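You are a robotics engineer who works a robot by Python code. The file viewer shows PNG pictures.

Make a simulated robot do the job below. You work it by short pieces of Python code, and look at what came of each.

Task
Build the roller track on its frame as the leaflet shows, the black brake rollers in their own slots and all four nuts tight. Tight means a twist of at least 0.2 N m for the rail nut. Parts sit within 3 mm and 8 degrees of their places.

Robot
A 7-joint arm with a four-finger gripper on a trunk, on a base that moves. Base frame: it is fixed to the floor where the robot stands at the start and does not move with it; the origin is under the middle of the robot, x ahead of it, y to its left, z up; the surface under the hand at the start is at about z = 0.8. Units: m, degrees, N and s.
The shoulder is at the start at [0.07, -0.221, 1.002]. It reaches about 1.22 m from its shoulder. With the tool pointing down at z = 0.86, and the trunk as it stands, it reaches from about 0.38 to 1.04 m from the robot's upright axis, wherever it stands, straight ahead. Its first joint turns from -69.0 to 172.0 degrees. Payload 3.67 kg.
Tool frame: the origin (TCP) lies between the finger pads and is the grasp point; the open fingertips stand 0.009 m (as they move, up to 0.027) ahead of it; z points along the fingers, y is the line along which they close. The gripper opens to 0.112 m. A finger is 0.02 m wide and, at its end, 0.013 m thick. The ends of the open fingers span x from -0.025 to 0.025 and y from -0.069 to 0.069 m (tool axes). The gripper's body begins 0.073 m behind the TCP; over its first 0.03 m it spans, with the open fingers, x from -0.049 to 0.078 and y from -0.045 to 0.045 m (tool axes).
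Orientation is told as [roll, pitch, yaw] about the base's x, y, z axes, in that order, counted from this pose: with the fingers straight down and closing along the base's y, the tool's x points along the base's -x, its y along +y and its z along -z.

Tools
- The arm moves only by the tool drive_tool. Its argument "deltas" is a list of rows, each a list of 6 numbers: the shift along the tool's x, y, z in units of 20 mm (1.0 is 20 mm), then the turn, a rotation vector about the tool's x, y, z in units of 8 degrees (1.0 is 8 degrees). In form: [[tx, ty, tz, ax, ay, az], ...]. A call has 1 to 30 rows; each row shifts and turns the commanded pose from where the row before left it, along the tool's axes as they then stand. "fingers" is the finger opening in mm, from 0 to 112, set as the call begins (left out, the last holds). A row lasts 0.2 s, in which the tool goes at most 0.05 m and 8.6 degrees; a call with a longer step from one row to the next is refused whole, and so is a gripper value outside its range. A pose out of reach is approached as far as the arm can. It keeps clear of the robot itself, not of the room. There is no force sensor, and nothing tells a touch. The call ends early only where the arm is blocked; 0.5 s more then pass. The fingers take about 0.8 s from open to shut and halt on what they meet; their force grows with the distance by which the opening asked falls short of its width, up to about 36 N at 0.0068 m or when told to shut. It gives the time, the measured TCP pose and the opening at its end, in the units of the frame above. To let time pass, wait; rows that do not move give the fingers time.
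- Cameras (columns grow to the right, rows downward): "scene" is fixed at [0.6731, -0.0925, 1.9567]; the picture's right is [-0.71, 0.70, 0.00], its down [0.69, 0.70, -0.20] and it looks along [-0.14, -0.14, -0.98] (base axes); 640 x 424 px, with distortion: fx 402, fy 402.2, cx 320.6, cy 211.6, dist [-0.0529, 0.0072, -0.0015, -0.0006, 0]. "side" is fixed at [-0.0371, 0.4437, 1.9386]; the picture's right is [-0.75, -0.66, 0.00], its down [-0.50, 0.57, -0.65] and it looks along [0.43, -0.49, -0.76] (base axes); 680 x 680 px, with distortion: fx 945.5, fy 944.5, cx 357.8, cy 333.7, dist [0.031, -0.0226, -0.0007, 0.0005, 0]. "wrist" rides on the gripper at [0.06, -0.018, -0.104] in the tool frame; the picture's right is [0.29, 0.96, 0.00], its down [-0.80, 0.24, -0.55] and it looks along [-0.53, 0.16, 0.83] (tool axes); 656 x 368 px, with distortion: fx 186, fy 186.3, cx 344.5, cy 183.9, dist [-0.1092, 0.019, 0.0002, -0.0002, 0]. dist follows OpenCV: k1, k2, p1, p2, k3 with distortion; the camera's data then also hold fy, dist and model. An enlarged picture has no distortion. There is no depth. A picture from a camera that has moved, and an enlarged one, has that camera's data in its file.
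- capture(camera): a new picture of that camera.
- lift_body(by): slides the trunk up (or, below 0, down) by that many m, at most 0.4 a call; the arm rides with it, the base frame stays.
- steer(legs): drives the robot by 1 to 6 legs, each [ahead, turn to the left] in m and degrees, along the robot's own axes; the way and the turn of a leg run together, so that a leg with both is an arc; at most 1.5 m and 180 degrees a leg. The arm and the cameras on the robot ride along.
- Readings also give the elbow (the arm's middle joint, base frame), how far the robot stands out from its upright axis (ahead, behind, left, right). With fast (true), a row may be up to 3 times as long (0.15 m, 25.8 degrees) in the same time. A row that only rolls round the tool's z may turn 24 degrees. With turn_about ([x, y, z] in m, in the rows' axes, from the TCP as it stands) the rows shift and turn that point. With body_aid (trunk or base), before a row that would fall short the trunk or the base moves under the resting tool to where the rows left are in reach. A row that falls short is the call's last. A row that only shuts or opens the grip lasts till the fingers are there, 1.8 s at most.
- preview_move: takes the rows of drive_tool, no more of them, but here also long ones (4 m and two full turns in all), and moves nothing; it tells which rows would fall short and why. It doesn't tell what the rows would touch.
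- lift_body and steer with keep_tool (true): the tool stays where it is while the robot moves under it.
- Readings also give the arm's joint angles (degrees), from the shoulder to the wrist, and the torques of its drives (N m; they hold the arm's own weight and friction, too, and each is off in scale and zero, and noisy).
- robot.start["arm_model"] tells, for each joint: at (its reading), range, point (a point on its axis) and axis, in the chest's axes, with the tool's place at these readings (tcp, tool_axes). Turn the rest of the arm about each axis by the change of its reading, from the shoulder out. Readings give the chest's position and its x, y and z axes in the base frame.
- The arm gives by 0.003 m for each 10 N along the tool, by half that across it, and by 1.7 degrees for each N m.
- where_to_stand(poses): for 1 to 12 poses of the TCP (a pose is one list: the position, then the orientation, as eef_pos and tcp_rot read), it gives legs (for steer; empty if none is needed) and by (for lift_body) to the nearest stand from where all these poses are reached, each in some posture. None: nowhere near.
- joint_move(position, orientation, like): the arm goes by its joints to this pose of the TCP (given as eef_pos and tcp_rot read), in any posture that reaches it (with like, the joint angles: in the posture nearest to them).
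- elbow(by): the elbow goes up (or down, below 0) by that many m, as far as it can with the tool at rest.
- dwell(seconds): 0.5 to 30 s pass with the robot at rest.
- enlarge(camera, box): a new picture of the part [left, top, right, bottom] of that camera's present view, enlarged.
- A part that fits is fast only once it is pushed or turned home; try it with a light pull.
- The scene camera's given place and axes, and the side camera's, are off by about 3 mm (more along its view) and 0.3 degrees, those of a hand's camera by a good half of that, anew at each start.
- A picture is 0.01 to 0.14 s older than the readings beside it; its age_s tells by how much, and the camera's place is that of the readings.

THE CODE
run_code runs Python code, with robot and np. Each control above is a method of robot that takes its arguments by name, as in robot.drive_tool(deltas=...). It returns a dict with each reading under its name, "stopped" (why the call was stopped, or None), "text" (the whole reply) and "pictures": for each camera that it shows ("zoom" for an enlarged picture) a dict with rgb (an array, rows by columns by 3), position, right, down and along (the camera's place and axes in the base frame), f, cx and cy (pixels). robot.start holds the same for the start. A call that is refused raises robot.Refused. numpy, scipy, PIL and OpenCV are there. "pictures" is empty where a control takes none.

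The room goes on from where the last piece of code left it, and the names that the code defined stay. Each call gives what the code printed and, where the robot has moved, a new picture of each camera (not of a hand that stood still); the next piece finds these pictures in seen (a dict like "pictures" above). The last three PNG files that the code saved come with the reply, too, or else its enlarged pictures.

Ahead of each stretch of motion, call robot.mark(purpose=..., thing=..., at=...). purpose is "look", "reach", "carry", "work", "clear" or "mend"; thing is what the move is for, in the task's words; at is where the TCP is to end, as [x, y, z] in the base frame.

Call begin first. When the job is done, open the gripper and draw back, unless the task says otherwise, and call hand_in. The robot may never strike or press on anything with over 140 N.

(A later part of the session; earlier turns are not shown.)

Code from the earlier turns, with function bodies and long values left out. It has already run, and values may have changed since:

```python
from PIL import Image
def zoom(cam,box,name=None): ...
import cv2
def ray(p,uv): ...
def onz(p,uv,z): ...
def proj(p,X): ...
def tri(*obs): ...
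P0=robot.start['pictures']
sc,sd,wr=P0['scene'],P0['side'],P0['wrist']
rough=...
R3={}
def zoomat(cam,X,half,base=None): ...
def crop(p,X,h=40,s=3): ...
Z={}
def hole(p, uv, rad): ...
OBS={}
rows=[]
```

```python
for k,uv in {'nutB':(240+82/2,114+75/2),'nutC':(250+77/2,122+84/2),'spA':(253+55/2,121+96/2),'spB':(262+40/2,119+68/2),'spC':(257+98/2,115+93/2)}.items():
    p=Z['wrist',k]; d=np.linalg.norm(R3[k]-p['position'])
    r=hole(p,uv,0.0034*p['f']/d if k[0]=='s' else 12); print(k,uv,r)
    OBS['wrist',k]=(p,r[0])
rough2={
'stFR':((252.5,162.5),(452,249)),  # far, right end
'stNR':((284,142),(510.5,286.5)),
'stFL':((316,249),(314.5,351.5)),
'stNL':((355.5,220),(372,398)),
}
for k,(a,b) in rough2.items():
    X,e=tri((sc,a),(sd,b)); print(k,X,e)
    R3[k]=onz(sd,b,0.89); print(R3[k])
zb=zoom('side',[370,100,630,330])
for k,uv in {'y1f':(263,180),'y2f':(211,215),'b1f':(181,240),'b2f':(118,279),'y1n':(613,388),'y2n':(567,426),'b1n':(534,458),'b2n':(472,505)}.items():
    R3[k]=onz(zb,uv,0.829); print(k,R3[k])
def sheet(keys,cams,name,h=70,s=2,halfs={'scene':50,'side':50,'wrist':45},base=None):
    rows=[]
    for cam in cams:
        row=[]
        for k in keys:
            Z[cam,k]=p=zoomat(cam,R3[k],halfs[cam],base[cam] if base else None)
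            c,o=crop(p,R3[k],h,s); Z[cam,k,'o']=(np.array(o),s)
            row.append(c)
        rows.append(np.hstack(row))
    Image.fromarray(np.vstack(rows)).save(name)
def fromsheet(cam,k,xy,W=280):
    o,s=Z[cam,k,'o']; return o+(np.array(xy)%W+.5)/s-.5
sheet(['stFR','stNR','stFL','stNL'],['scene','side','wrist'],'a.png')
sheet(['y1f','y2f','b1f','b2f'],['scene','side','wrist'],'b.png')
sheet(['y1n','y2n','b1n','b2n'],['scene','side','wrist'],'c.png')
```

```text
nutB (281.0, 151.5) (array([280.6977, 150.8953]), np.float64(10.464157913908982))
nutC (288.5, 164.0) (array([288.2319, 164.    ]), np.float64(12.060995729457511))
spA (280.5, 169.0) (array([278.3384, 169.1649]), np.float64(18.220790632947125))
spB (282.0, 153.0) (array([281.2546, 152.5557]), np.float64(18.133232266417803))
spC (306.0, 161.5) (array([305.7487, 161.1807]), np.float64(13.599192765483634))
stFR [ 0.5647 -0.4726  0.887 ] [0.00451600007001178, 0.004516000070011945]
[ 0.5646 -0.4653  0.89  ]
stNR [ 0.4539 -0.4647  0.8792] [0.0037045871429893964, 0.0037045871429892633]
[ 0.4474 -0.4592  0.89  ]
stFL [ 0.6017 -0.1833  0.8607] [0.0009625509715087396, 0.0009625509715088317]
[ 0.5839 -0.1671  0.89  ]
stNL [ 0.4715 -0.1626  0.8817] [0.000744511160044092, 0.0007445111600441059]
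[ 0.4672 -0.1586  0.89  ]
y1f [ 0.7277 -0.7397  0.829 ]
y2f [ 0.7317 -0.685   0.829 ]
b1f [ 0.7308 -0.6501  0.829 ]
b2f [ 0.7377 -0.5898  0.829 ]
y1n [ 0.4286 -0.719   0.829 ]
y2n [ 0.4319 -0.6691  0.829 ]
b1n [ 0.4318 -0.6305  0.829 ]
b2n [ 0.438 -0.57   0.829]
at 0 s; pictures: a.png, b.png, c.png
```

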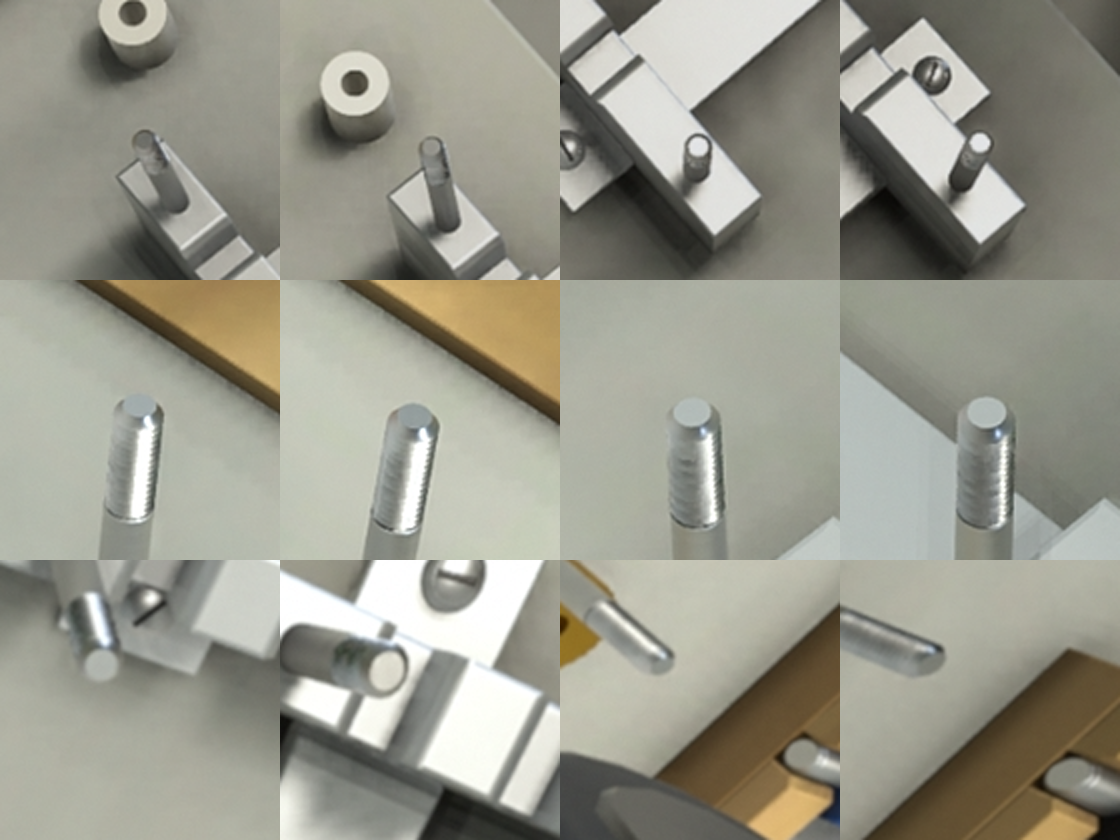

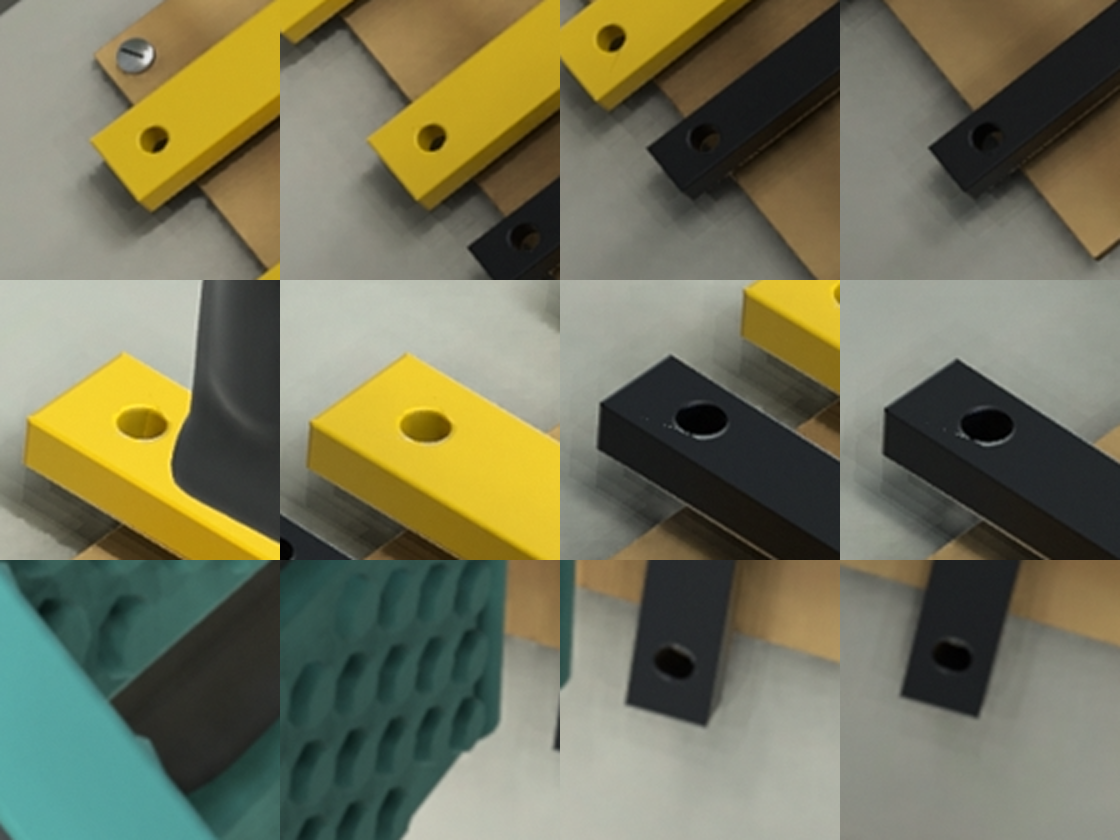

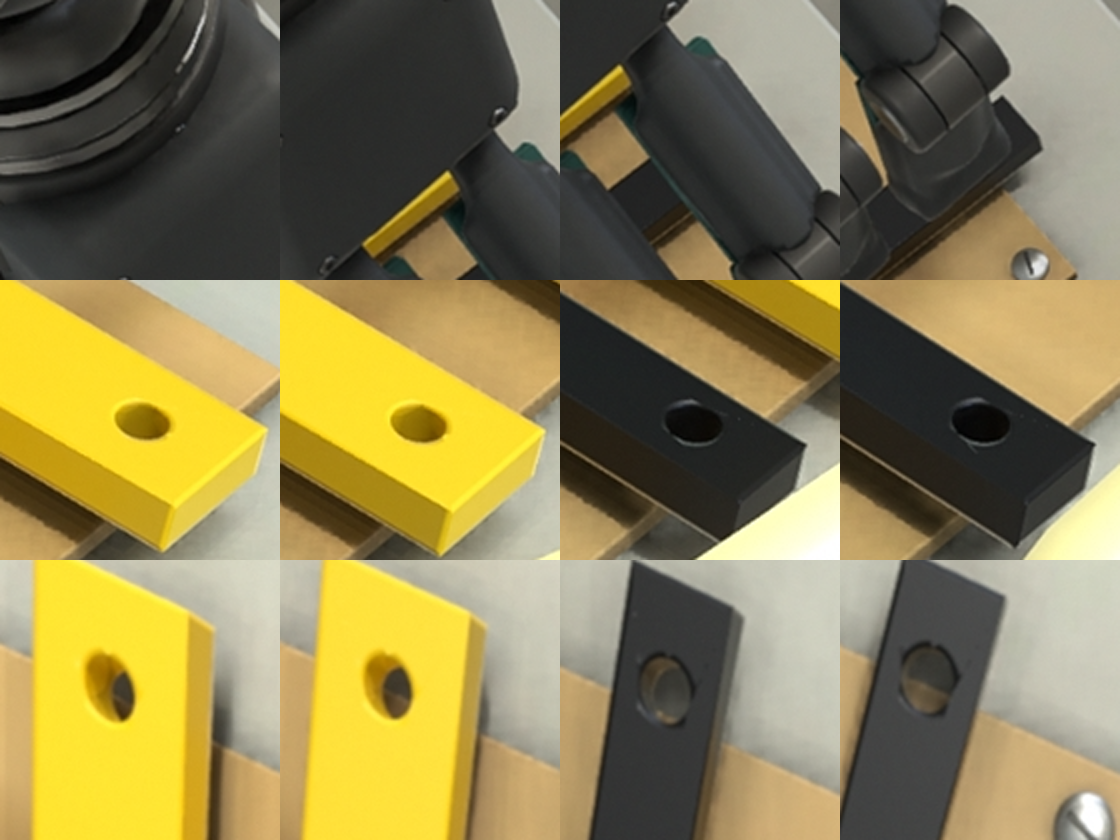

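```python
man={
('scene','stFR'):(145,139),('scene','stNR'):(431,147),('scene','stFL'):(698,145.5),('scene','stNL'):(981,142),
('side','stFR'):(139,408),('side','stNR'):(414,417),('side','stFL'):(692,413),('side','stNL'):(986,412),
('wrist','stFR'):(100,665),('wrist','stNR'):(386,668),('wrist','stFL'):(663,662),('wrist','stNL'):(934,660),
('scene','y1f'):(153,139),('scene','y2f'):(431,138),('scene','b1f'):(705,138),('scene','b2f'):(988,138),
('side','y1f'):(142,424),('side','y2f'):(425,426),('side','b1f'):(701,420),('side','b2f'):(987,425),
('wrist','b1f'):(674,662),('wrist','b2f'):(952,656),
('side','y1n'):(142,421),('side','y2n'):(418,423),('side','b1n'):(694,423),('side','b2n'):(980,424),
('wrist','y1n'):(108,686),('wrist','y2n'):(387,685),('wrist','b1n'):(666,689),('wrist','b2n'):(929,682),
}
for (cam,k),xy in man.items(): OBS[cam,k]=(Z[cam,k],fromsheet(cam,k,xy))
from scipy.optimize import least_squares
from scipy.spatial.transform import Rotation as Rot
def meta(p): return {k:v for k,v in p.items() if k!='rgb'}
COR={'scene':np.zeros(6),'side':np.zeros(6),'wrist':np.zeros(6)}
def corr(p,c):
    # c: shift and turn in the camera's own axes
    M=np.array([p['right'],p['down'],p['along']],float).T
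    U,_,Vt=np.linalg.svd(M); M=U@Vt
    q=dict(p); q['position']=np.array(p['position'])+M@c[:3]
    M2=M@Rot.from_rotvec(c[3:6]).as_matrix()
    q['right'],q['down'],q['along']=M2.T
    return q
GROUPS=[['nutA','nutB','nutC','nutD'],['spA','spB','spC','spD'],['stFR','stNR','stFL','stNL'],['y1f','y2f','y1n','y2n'],['b1f','b2f','b1n','b2n']]
PT=dict(R3)
def bundle(verbose=True):
    keys=sorted({k[1] for k in OBS})
    cams=['scene','side','wrist']
    extra=sorted({k[0] for k in OBS if k[0].startswith('wrist')})
    x0=np.r_[np.concatenate([COR[c] for c in cams]),np.zeros(6*len(extra)),np.concatenate([PT[k] for k in keys])]
    n0=18+6*len(extra)
    O=[(c,k,meta(p),uv) for (c,k),(p,uv) in OBS.items()]
    def res(x,show=False):
        C={c:x[6*i:6*i+6] for i,c in enumerate(cams)}
        E={c:x[18+6*i:24+6*i] for i,c in enumerate(extra)}
        X={k:x[n0+3*i:n0+3*i+3] for i,k in enumerate(keys)}
        r=[]
        for c,k,p,uv in O:
            cc=C['wrist']+E[c] if c in E else C[c]
            q=corr(p,cc); d=(X[k]-q['position'])@q['along']
            e=(proj(q,X[k])-uv)/p['f']*d
            sig=np.hypot(0.8*d/p['f'],0.00012)
            if show and np.linalg.norm(e)>2*sig: print('  res',c,k,e*1000)
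            r+=list(e/sig)
        for c in cams:
            s=0.55 if c=='wrist' else 1
            r+=list(C[c]/(s*np.array([.002,.002,.004,.0035,.0035,.0035])))
        for c in E: r+=list(E[c]/np.array([.0003]*3+[.0012]*3))
        for g in GROUPS:
            g=[k for k in g if k in X]
            z=np.array([X[k][2] for k in g]); r+=list((z-z.mean())/0.0001)
        return np.array(r)
    s=least_squares(res,x0,x_scale=1e-3,loss='soft_l1',f_scale=2)
    x=s.x; res(x,verbose)
    for i,c in enumerate(cams): COR[c]=x[6*i:6*i+6].copy()
    cov=np.linalg.inv(s.jac.T@s.jac); sd_=np.sqrt(np.diag(cov))
    for i,k in enumerate(keys):
        PT[k]=x[n0+3*i:n0+3*i+3].copy()
        if verbose: print(k,PT[k],np.round(sd_[n0+3*i:n0+3*i+3]*1000,1))
    for c in cams: print(c,COR[c][:3]*1000,np.degrees(COR[c][3:]))
    for i,c in enumerate(extra): print(' ',c,np.round(x[18+6*i:21+6*i]*1000,2),np.round(np.degrees(x[21+6*i:24+6*i]),3))
    print('cost',s.cost,len(s.fun))
bundle()
for a,b in [('stFR','stFL'),('stNR','stNL'),('stFR','stNR'),('stFL','stNL'),('y1f','y1n'),('y2f','y2n'),('b1f','b1n'),('b2f','b2n')]:
    d=PT[a]-PT[b]; print(a,b,np.linalg.norm(d),np.degrees(np.arctan2(d[1],d[0])))
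```

```text
b1f [ 0.7319 -0.6573  0.8179] [1.8 1.4 2.1]
b1n [ 0.4315 -0.6363  0.8179] [1.5 1.3 2.1]
b2f [ 0.738  -0.5963  0.8179] [1.8 1.3 2.1]
b2n [ 0.4378 -0.5761  0.8179] [1.4 1.2 2.1]
nutA [ 0.8017 -0.745   0.8136] [1.9 1.7 2.1]
nutB [ 0.6124 -0.1141  0.8136] [1.5 1.4 2.1]
nutC [ 0.4771 -0.1078  0.8136] [1.4 1.4 2.1]
nutD [0.8217 0.0207 0.8136] [1.8 1.8 2.1]
spA [ 0.4343 -0.5094  0.8156] [1.4 1.1 2.1]
spB [ 0.5383 -0.5185  0.8156] [1.4 1.2 2.1]
spC [ 0.629  -0.3472  0.8156] [1.5 1.2 2.1]
spD [0.8705 0.0127 0.8156] [1.9 1.8 2.1]
stFL [ 0.5842 -0.169   0.8838] [1.4 1.3 1.9]
stFR [ 0.5645 -0.4692  0.8838] [1.4 1.1 1.9]
stNL [ 0.466  -0.1611  0.8839] [1.3 1.3 1.9]
stNR [ 0.4462 -0.4615  0.8838] [1.3 1.1 1.9]
y1f [ 0.7281 -0.7466  0.8179] [1.8 1.6 2.2]
y1n [ 0.4276 -0.7267  0.8179] [1.5 1.5 2.2]
y2f [ 0.732  -0.6918  0.8179] [1.8 1.5 2.2]
y2n [ 0.4312 -0.6757  0.8179] [1.5 1.4 2.2]
scene [ 0.8499 -0.3603  0.2222] [ 0.0635 -0.1356 -0.2018]
side [0.3349 0.5595 0.2215] [-0.1269  0.0685  0.059 ]
wrist [-0.2326  0.3673  0.4042] [-0.0316  0.085   0.2119]
  wrist [-0.02  0.03  0.01] [-0.012  0.032  0.066]
cost 11.40505883065466 146
stFR stFL 0.300879521164383 -93.76774721553726
stNR stNL 0.3010543349557691 -93.76704994229402
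stFR stNR 0.11849427029790532 -3.7387293457879953
stFL stNL 0.11849798054709358 -3.8232556796868566
y1f y1n 0.3011783971911228 -3.8032168096100287
y2f y2n 0.3012537293340157 -3.078331321832338
b1f b1n 0.30114024432782527 -3.997001723027567
b2f b2n 0.3009171510870701 -3.8540473640623176
at 0 s; pictures: none, as the robot has not moved
```

```python
def C(p,cam): return corr(p,COR[cam])
def frame_axes():
    global F0,FU,FV
    F0=np.mean([PT[k] for k in ['stFR','stNR','stFL','stNL']],0)
    u=(PT['stFR']+PT['stNR']-PT['stFL']-PT['stNL']); u[2]=0; FU=u/np.linalg.norm(u)   # along the track, to the stop end
    FV=np.array([-FU[1],FU[0],0])   # across, away from robot
frame_axes(); print(F0,FU,FV)
def W(u,v,z): return np.array([*(F0+u*FU+v*FV)[:2],z])
def toF(X): d=np.array(X)-F0; return np.array([d@FU,d@FV,X[2]])
def rect(p,O,A,B,ra,rb,ppm=8,grid=0.01,lab=True):
    # picture of the plane O+a*A+b*B; a to the right, b upward
    a=np.arange(ra[0],ra[1],1e-3/ppm); b=np.arange(rb[1],rb[0],-1e-3/ppm)
    aa,bb=np.meshgrid(a,b)
    X=np.array(O)+aa.reshape(-1,1)*np.array(A)+bb.reshape(-1,1)*np.array(B)
    uv=proj(p,X).astype(np.float32).reshape(*aa.shape,2)
    im=cv2.remap(p['rgb'],uv[...,0],uv[...,1],cv2.INTER_CUBIC)
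    if grid:
        ov=im.copy()
        for g in np.arange(np.ceil(ra[0]/grid),ra[1]/grid):
            x=int(round((g*grid-ra[0])*1e3*ppm)); cv2.line(ov,(x,0),(x,im.shape[0]),(0,255,0),1)
        for g in np.arange(np.ceil(rb[0]/grid),rb[1]/grid):
            y=int(round((rb[1]-g*grid)*1e3*ppm)); cv2.line(ov,(0,y),(im.shape[1],y),(0,255,0),1)
        im=cv2.addWeighted(im,.7,ov,.3,0)
        if lab:
            for g in np.arange(np.ceil(ra[0]/grid),ra[1]/grid):
                x=int(round((g*grid-ra[0])*1e3*ppm)); cv2.putText(im,'%g'%round(g*grid*1000),(x+2,12),0,.4,(255,0,255),1)
            for g in np.arange(np.ceil(rb[0]/grid),rb[1]/grid):
                y=int(round((rb[1]-g*grid)*1e3*ppm)); cv2.putText(im,'%g'%round(g*grid*1000),(2,y-2),0,.4,(255,0,255),1)
    return im
def save(im,n): Image.fromarray(im).save(n)
UP=np.array([0,0,1.])
# vertical plane through the near studs, and the near rail's outer face
ims=[]
for u0 in (-0.13,0.13):
    p=C(zoomat('side',W(u0,-0.06,0.84),52),'side')
    ims.append(rect(p,W(0,-0.05925,0),FU,UP,(u0-0.045,u0+0.045),(0.79,0.895),ppm=7))
save(np.hstack(ims),'a.png')
p1=zoomat('side',W(0.125,-0.06,0.84),40); save(p1['rgb'],'b.png')
p2=zoomat('side',W(-0.125,-0.06,0.84),45); save(p2['rgb'],'c.png')
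```

```text
[ 0.5152 -0.3152  0.8838] [-0.0657 -0.9978  0.    ] [ 0.9978 -0.0657  0.    ]
at 0 s; pictures: a.png, b.png, c.png
```

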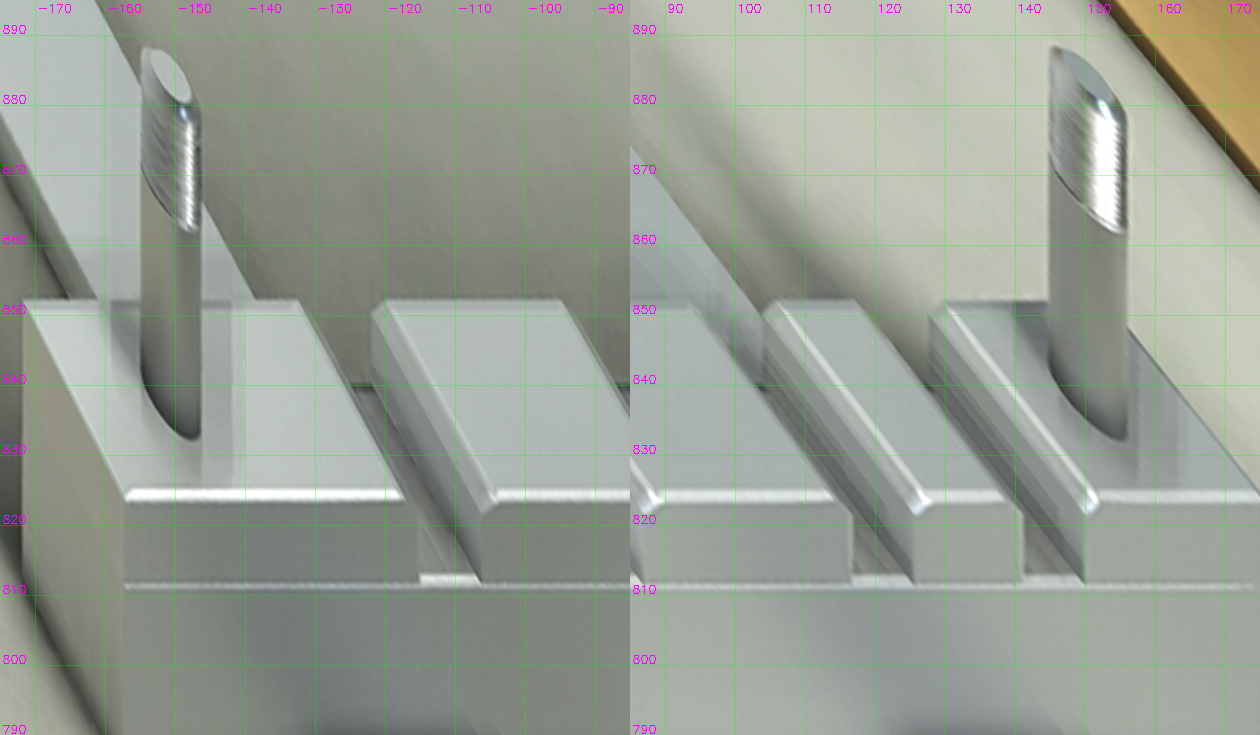

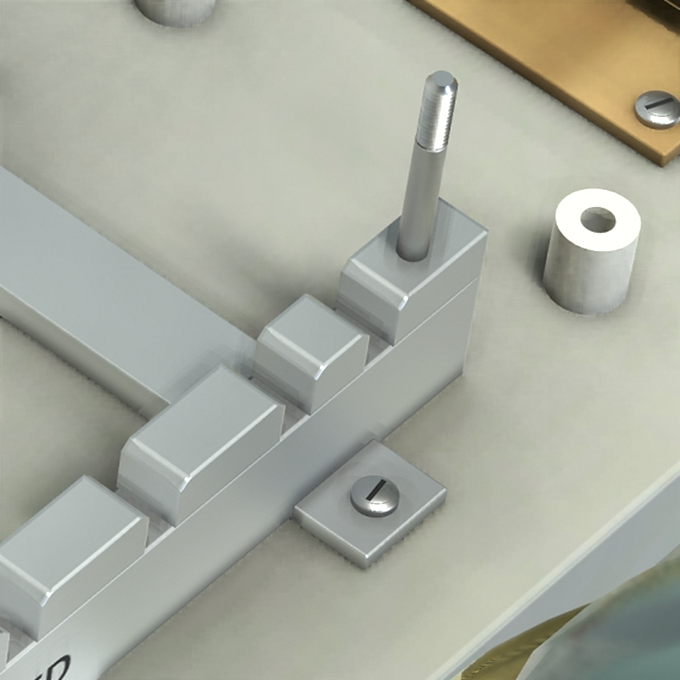

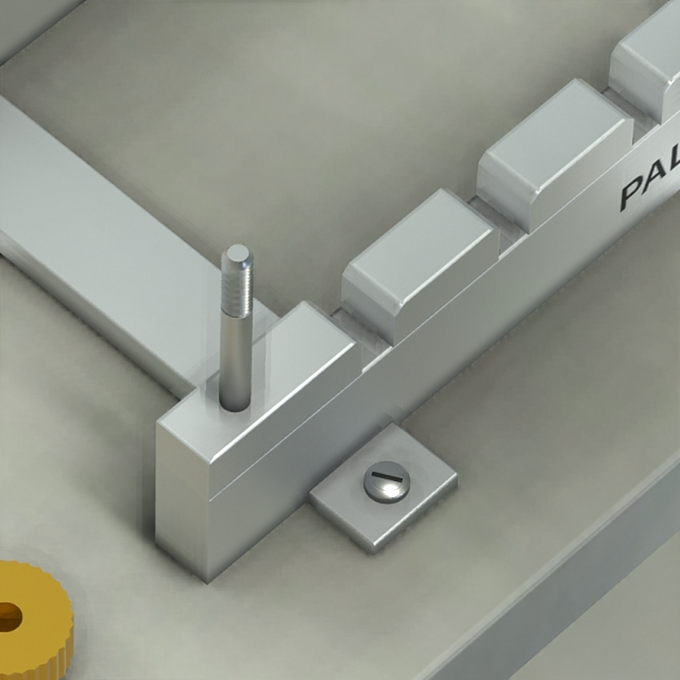

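```python
ZT=0.8377
def mosaic(cam,O,A,B,ra,rb,n,ppm,half,grid=0.01):
    e=np.linspace(ra[0],ra[1],n+1); ims=[]
    for i in range(n):
        c=np.array(O)+A*(e[i]+e[i+1])/2+B*np.mean(rb)
        p=C(zoomat(cam,c,half),cam)
        ims.append(rect(p,O,A,B,(e[i],e[i+1]-1e-9),rb,ppm,grid))
    return np.hstack(ims)
for name,ra in (('a.png',(-0.17,0.0)),('b.png',(0.0,0.17))):
    rows=[]
    for cam in ('side','scene'):
        for v in (0.059,-0.059):
            rows.append(mosaic(cam,W(0,0,ZT),FU,FV,ra,(v-0.015,v+0.015),2,8,52))
    save(np.vstack(rows),name)
```

```text
at 0 s; pictures: a.png, b.png
```

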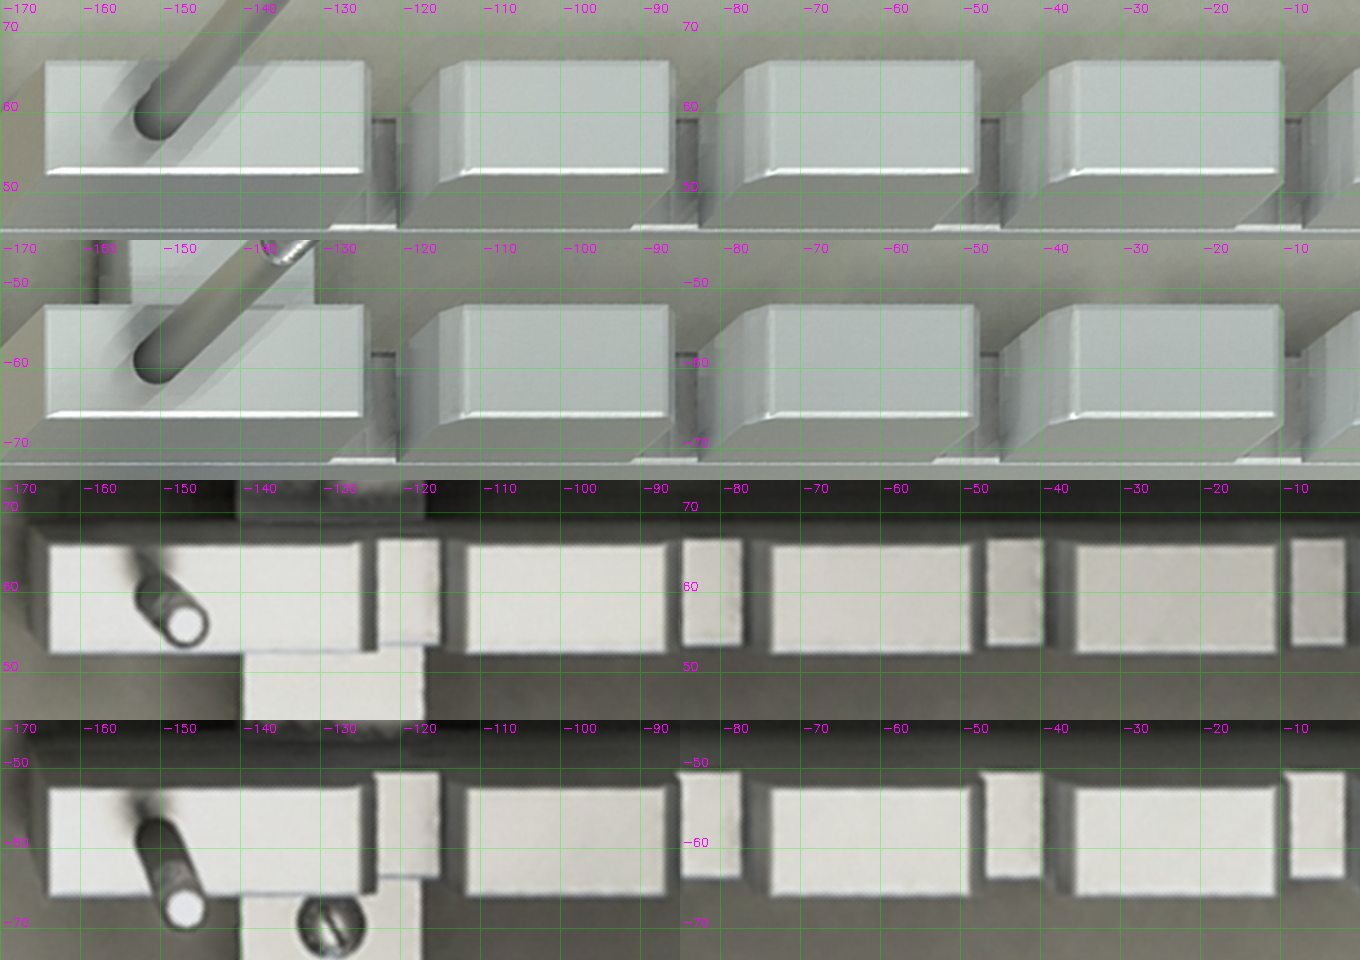

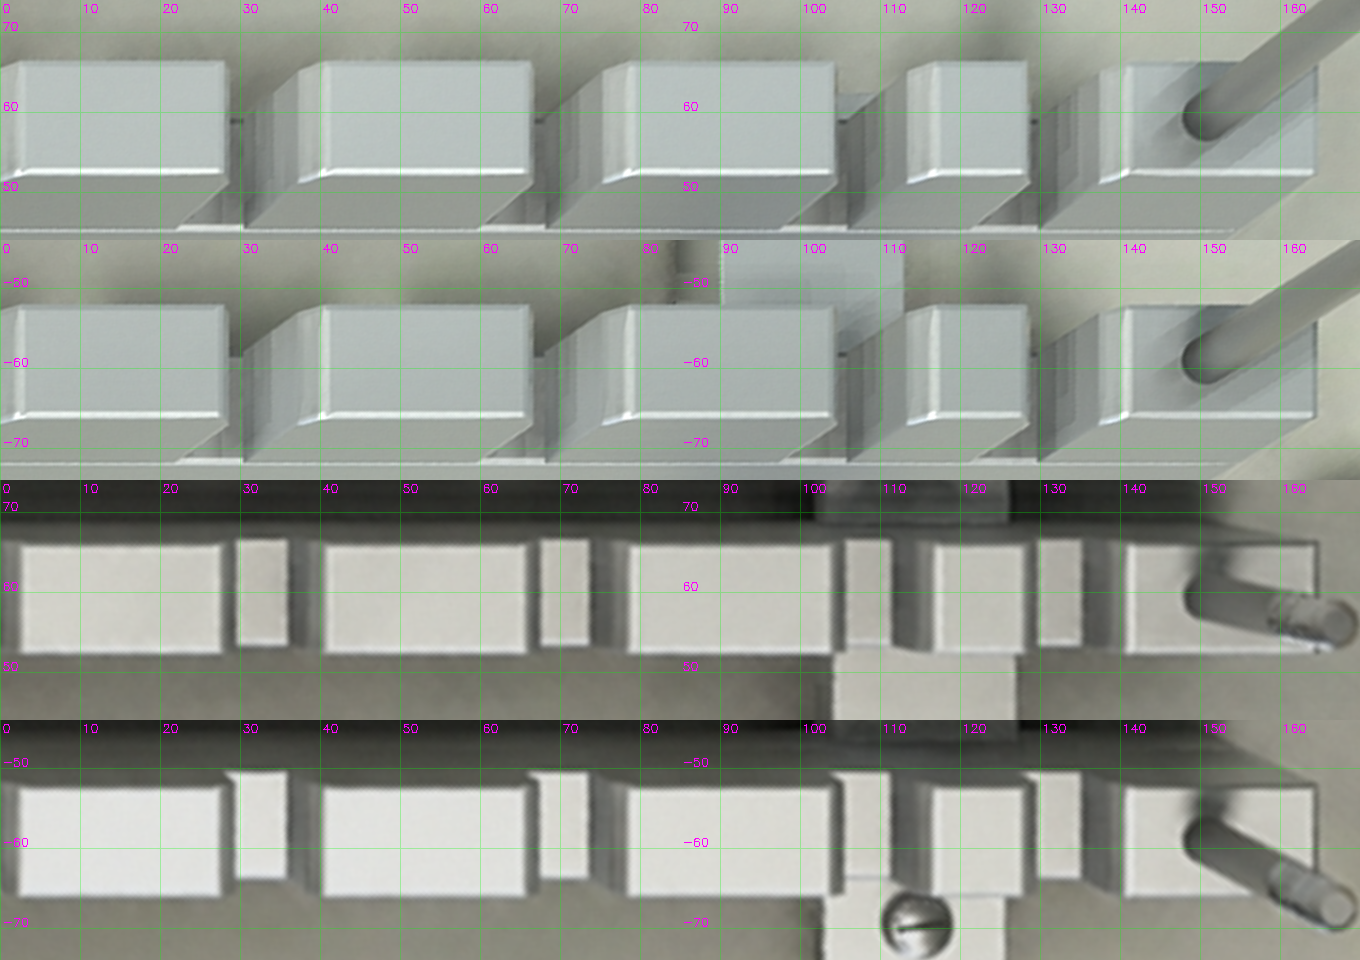

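```python
SLOT=[-0.118,-0.080,-0.042,-0.004,0.034,0.072,0.110]; SLOTSTOP=0.134
EX=np.array([1.,0,0]);EY=np.array([0,1.,0])
print(onz(C(sc,'scene'),(362,311),0.83))
for cam,n in (('scene','a.png'),('side','b.png')):
    rows=[mosaic(cam,[0,0,0.822],EX,EY,(0.45,0.81),(y0,y0+0.09),4,4,52) for y0 in (0.03,-0.06)]
    save(np.vstack(rows),n)
save(zoomat('side',[0.50,0.10,0.82],45)['rgb'],'c.png')
```

```text
[0.6286 0.0227 0.83  ]
at 0 s; pictures: a.png, b.png, c.png
```

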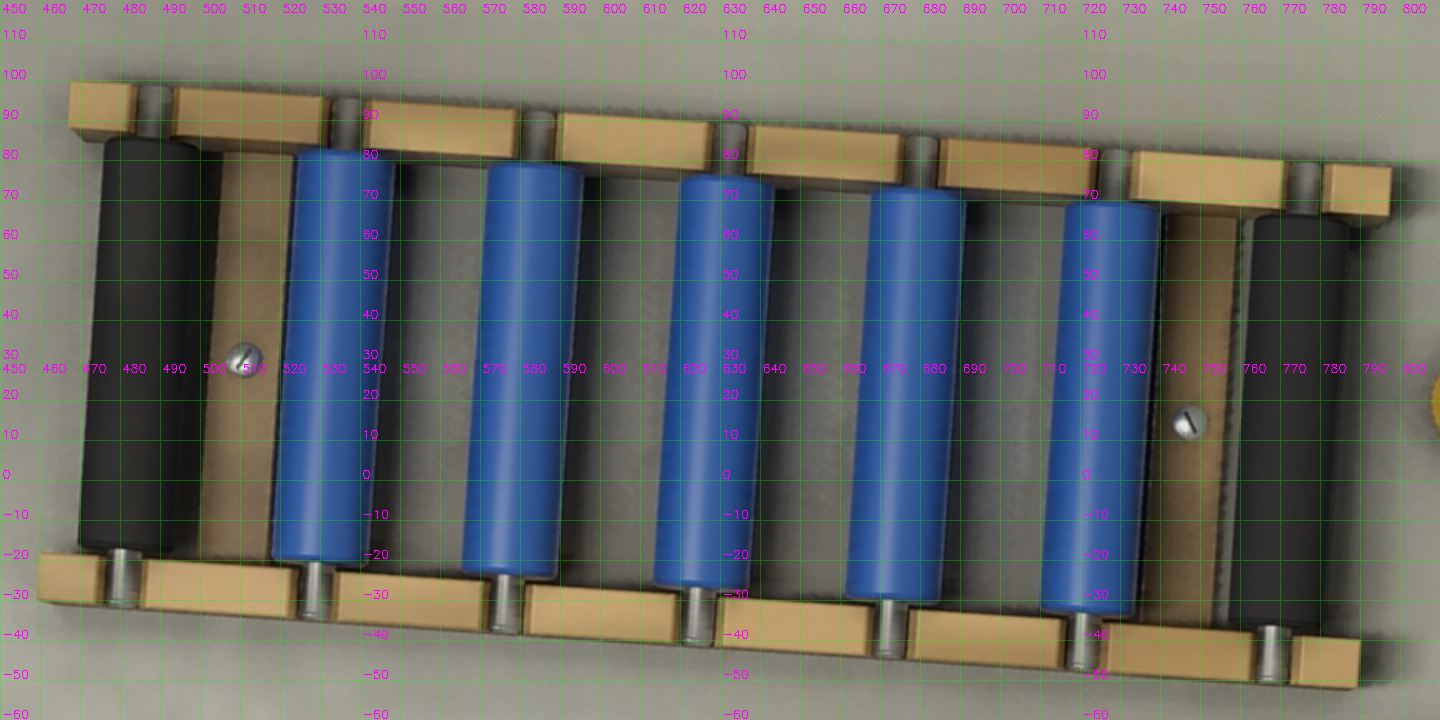

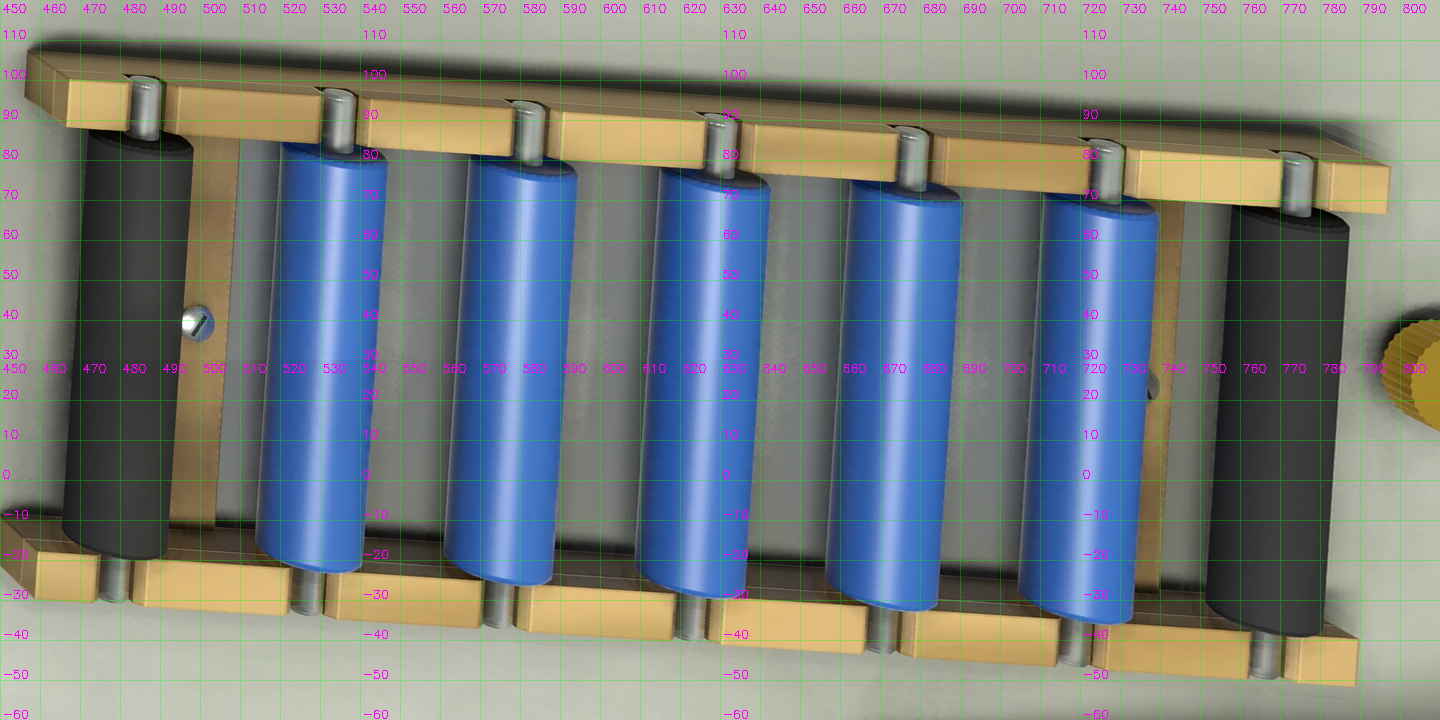

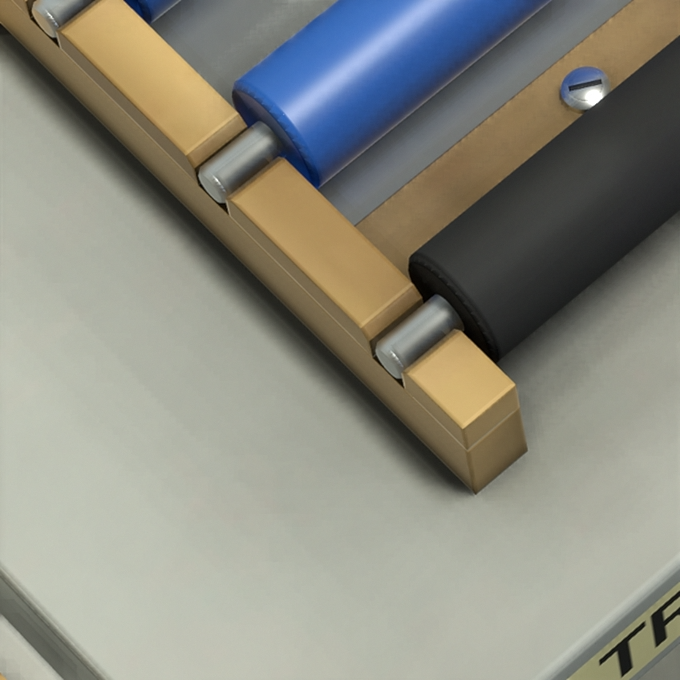

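```python
scC,sdC,wrC=C(sc,'scene'),C(sd,'side'),C(wr,'wrist')
for k,(a,b) in {'leaf_botL':((273,348),(228,389)),'leaf_botR':((230,190),(412,248)),'leaf_topR':((153.5,204),(348,84))}.items():
    print(k,tri((scC,a),(sdC,b)))
print('topL',tri((scC,(262,346)),(sdC,(135,213))))
print('wall edge',onz(scC,(111,163),0.8),onz(scC,(313,420),0.8),onz(sdC,(10,389),0.8),onz(sdC,(438,116),0.8))
print('front edge',onz(scC,(446,301),0.8),onz(scC,(240,66),0.8),onz(sdC,(218,610),0.8))
print('stand back',onz(sdC,(148,327),0.8))
ims=[]
for cam in ('wrist','scene','side'):
    p=C(zoomat(cam,[0.825,-0.62,0.808],52),cam)
    ims.append(rect(p,[0,0,0.808],EX,EY,(0.785,0.865),(-0.70,-0.53),ppm=6))
save(np.hstack(ims),'a.png')
save(zoom('side',[465,60,585,180])['rgb'],'b.png')
save(zoom('wrist',[150,90,310,260])['rgb'],'c.png')
```

```text
leaf_botL (array([ 0.8568, -0.1209,  0.6092]), [0.07027108433407307, 0.07027108433407284])
leaf_botR (array([ 0.6598, -0.4917,  0.8063]), [0.00026559166524924206, 0.0002655916652494796])
leaf_topR (array([ 0.812 , -0.502 ,  1.0604]), [0.0008383799795040678, 0.00083837997950423])
topL (array([ 0.8485, -0.0969,  1.0417]), [0.0022202212886005927, 0.0022202212886005047])
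wall edge [ 0.8653 -0.8136  0.8   ] [0.9266 0.1373 0.8   ] [0.9264 0.1385 0.8   ] [ 0.86   -0.8184  0.8   ]
front edge [0.4379 0.1736 0.8   ] [ 0.3663 -0.7776  0.8   ] [0.4346 0.1737 0.8   ]
stand back [ 0.866  -0.0794  0.8   ]
at 0 s; pictures: a.png, b.png, c.png
```

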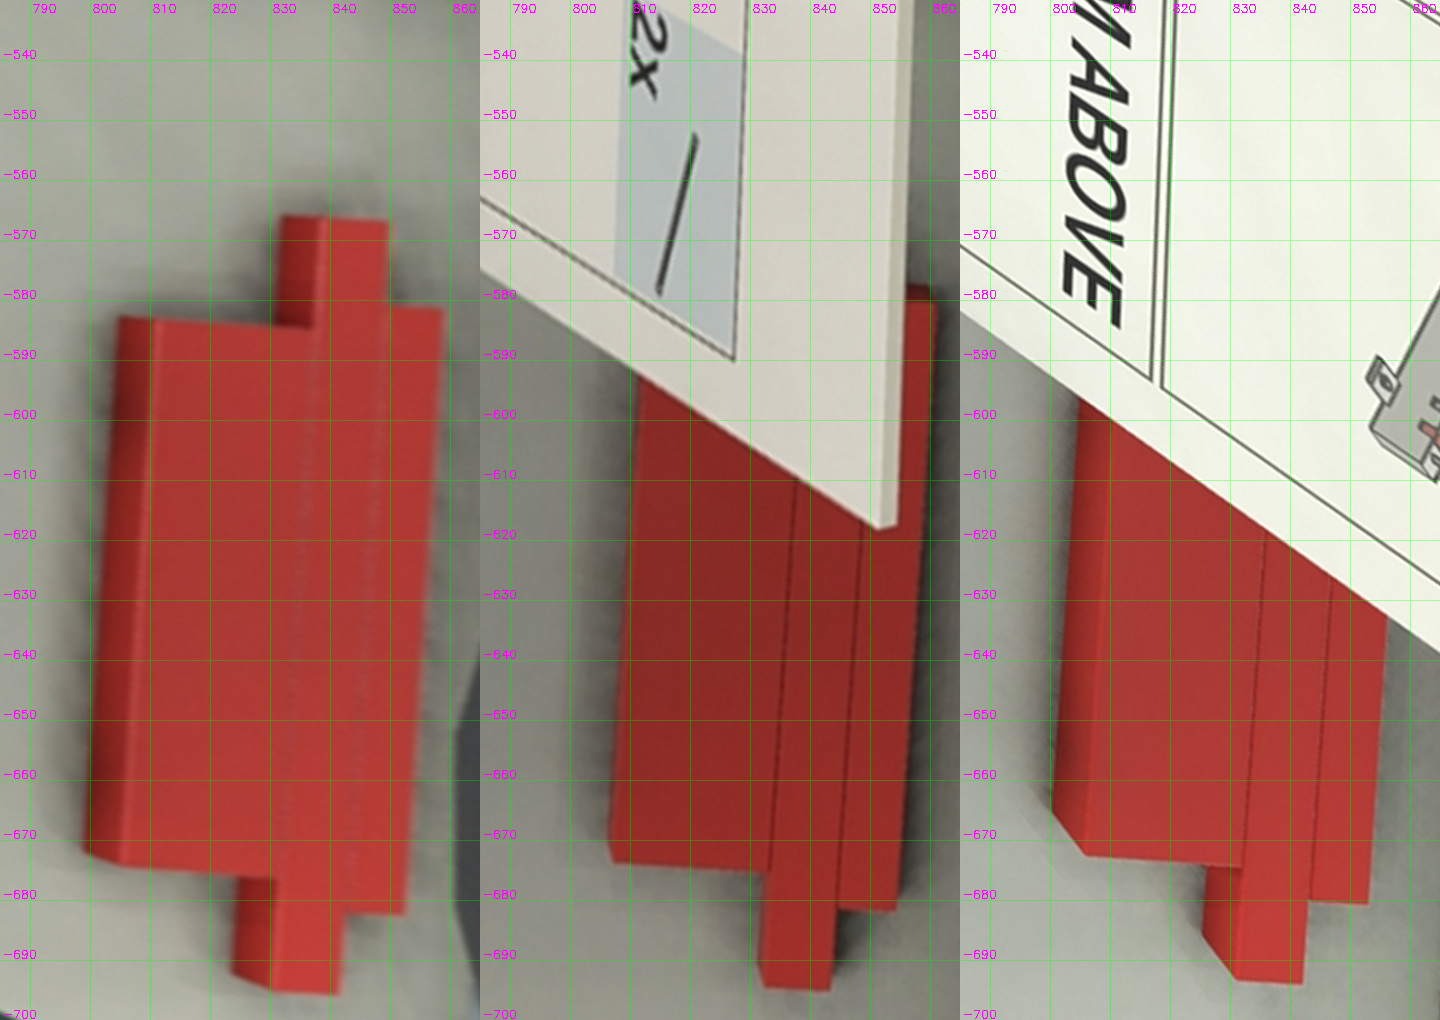

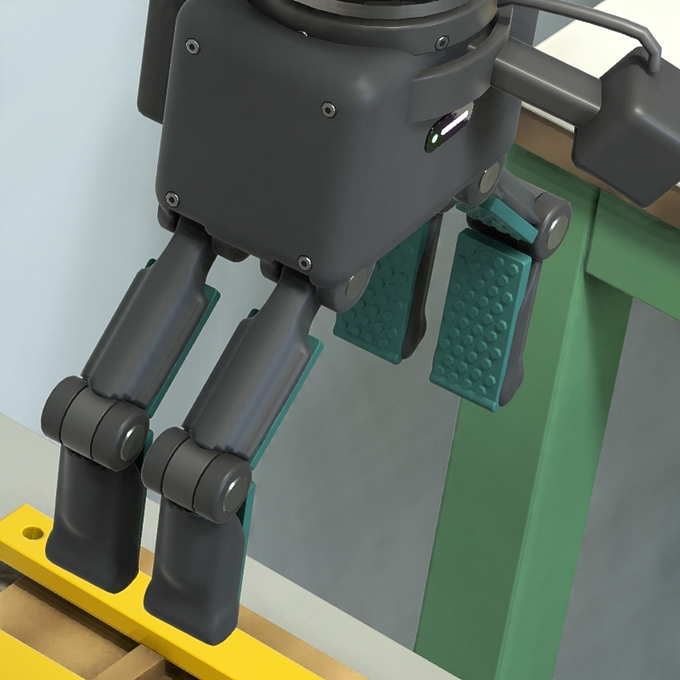

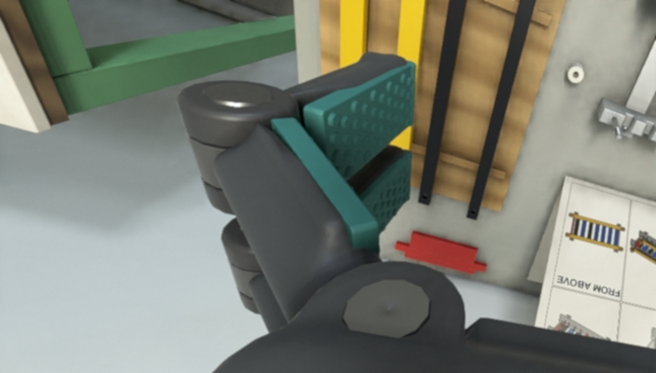

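```python
R0=np.diag([-1.,1,-1])
def RPY(r,p,y): return Rot.from_euler('xyz',[r,p,y],degrees=True).as_matrix()@R0
def toRPY(R): return Rot.from_matrix(R@R0.T).as_euler('xyz',degrees=True)
LAST=robot.start
def pose(r=None):
    r=r or LAST
    return np.array(r['eef_pos'],float),RPY(*r['tcp_rot'])
tp,tR=pose()
# camera in tool frame
Mc=np.array([wr['right'],wr['down'],wr['along']]).T
print(tR.T@(wr['position']-tp), tR.T@Mc)
def T2W(x,P=None):
    p,R=P or pose(); return p+np.array(x)@R.T
pts=np.array([[sx*x,sy*0.056,0.009] for sx in (1,-1) for sy in (1,-1) for x in (0.005,0.025)])
def draw(p,X,col=(255,0,0),im=None,sz=9):
    im=p['rgb'].copy() if im is None else im
    for q in np.atleast_2d(proj(p,X)):
        if np.all(np.abs(q)<1e4): cv2.drawMarker(im,(int(round(q[0])),int(round(q[1]))),col,cv2.MARKER_CROSS,sz,1)
    return im
pa=C(zoomat('wrist',T2W([0,-0.056,0.0]),55),'wrist'); pb=C(zoomat('wrist',T2W([0,0.056,0.0]),70),'wrist')
save(np.vstack([draw(pa,T2W(pts)),draw(pb,T2W(pts))]),'a.png')
pc=C(zoomat('side',T2W([0,0,0.0]),56),'side'); save(draw(pc,T2W(pts)),'b.png')
r=robot.preview_move(deltas=[[0,10,0,0,0,0],[0,17,0,0,0,11.7],[0,0,10,0,0,0]]); print(r)
```

```text
[ 0.059  -0.0186 -0.1032] [[ 0.2902 -0.7973 -0.5292]
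 [ 0.957   0.2434  0.1582]
 [ 0.0027 -0.5523  0.8337]]
{'stopped': None, 'text': "would fall short: row 1, 2, 3 (row 1: the arm would meet the robot's body; short by 0.096 m and 0.0 degrees; another posture of the arm reaches the last pose; with body_aid the robot looks for a place from which the rows are in reach)", 'would fall short': "row 1, 2, 3 (row 1: the arm would meet the robot's body; short by 0.096 m and 0.0 degrees; another posture of the arm reaches the last pose; with body_aid the robot looks for a place from which the rows are in reach)", 'pictures': {}}
at 0 s; pictures: scene, wrist, side, a.png, b.png
```

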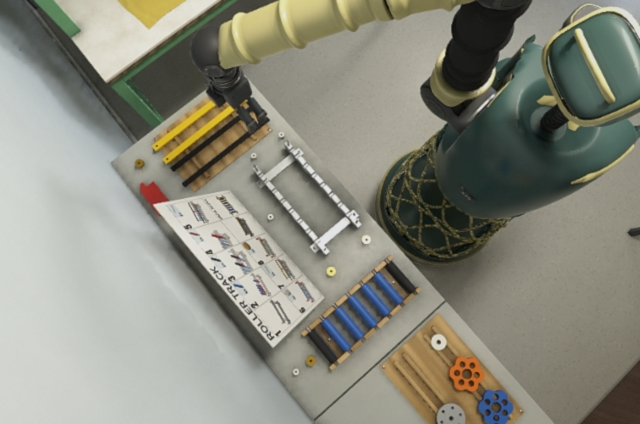

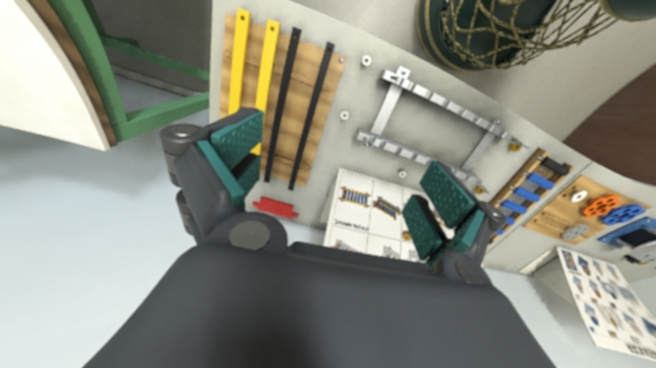

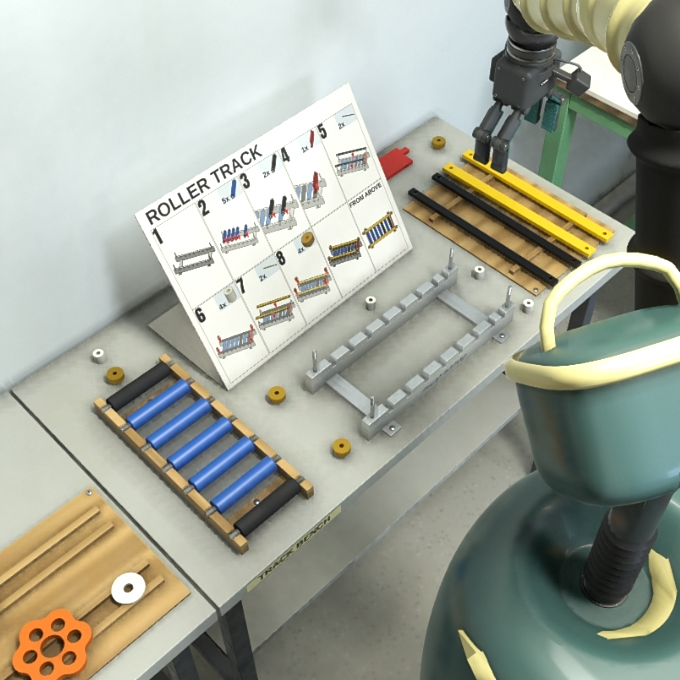

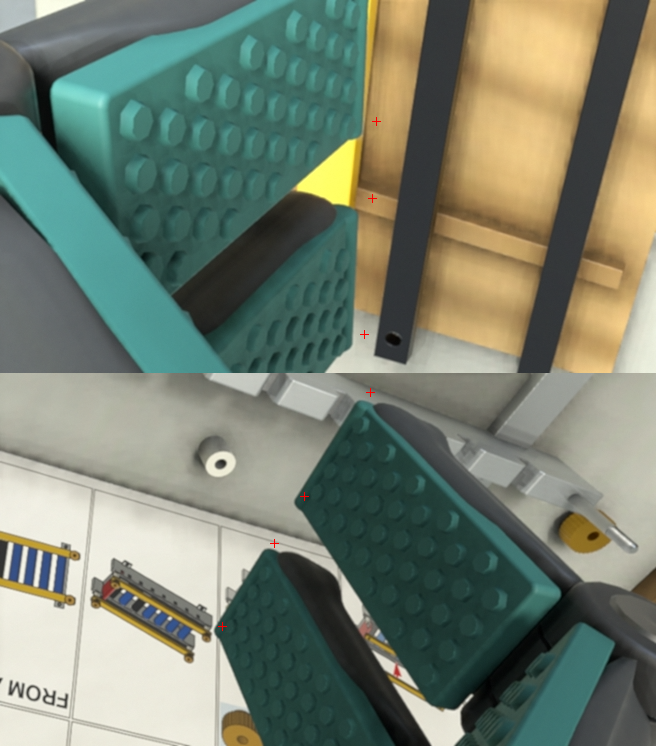

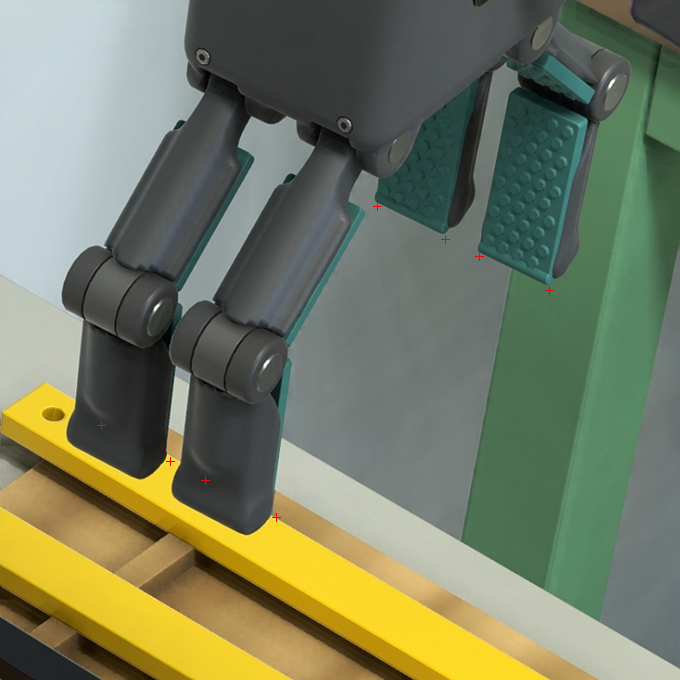

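```python
YAW=np.degrees(np.arctan2(FV[1],FV[0])); print(YAW)
CMD=(np.array([0.5115,-0.5268,1.0905]),RPY(0,0,0))
def rows_to(poses,start=None):
    p,R=start or CMD; out=[]
    for q,Q in poses:
        out.append([*(R.T@(np.array(q)-p)/0.02),*(np.degrees(Rot.from_matrix(R.T@Q).as_rotvec())/8)])
        p,R=np.array(q),Q
    return [[float(a) for a in r] for r in out]
def pv(poses):
    try: return robot.preview_move(deltas=rows_to(poses))['text']
    except robot.Refused as e: return 'REFUSED '+str(e)
for mid in ([0.55,-0.4,0.95],[0.6,-0.3,0.95],[0.52,-0.3,0.93],[0.6,-0.35,1.1]):
    print(mid,pv([(mid,RPY(0,0,-30)),([0.56,-0.15,0.94],RPY(0,0,-60)),([0.533,0.03,0.92],RPY(0,0,-93.8)),([0.533,0.03,0.84],RPY(0,0,-93.8))]))
poses=[[0.485,0.034,0.84,0,0,-93.8],[0.773,0.015,0.84,0,0,-93.8],[0.523,-0.197,0.85,0,0,-3.8],[0.508,-0.425,0.85,0,0,-3.8],
[0.87,0.013,0.83,0,0,-3.8],[0.80,-0.745,0.83,0,0,-3.8],[0.466,-0.161,0.9,0,0,0],[0.446,-0.46,0.9,0,0,0],[0.58,-0.74,0.84,0,0,0],[0.477,-0.108,0.83,0,0,0],[0.80,-0.63,0.83,0,55,176]]
print(robot.where_to_stand(poses=poses)['text'])
print(RPY(0,55,176))
```

```text
-3.7673984776644835
[0.55, -0.4, 0.95] every row is in reach
[0.6, -0.3, 0.95] would fall short: row 3 (row 3: the arm would meet the robot's body; short by 0.08 m and 14.0 degrees; another posture of the arm reaches the last pose; with body_aid the robot looks for a place from which the rows are in reach)
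[0.52, -0.3, 0.93] would fall short: row 3 (row 3: the arm would meet the robot's body; short by 0.137 m and 25.0 degrees; another posture of the arm reaches the last pose; with body_aid the robot looks for a place from which the rows are in reach)
[0.6, -0.35, 1.1] would fall short: row 2, 3, 4 (row 2: the arm would meet the robot's body; short by 0.15 m and 17.0 degrees; another posture of the arm reaches the last pose; with body_aid the robot looks for a place from which the rows are in reach)
legs: []
by: 0.0
[[ 0.5722 -0.0698  0.8172]
 [-0.04   -0.9976 -0.0571]
 [ 0.8192  0.     -0.5736]]
at 0 s; pictures: scene, wrist, side
```

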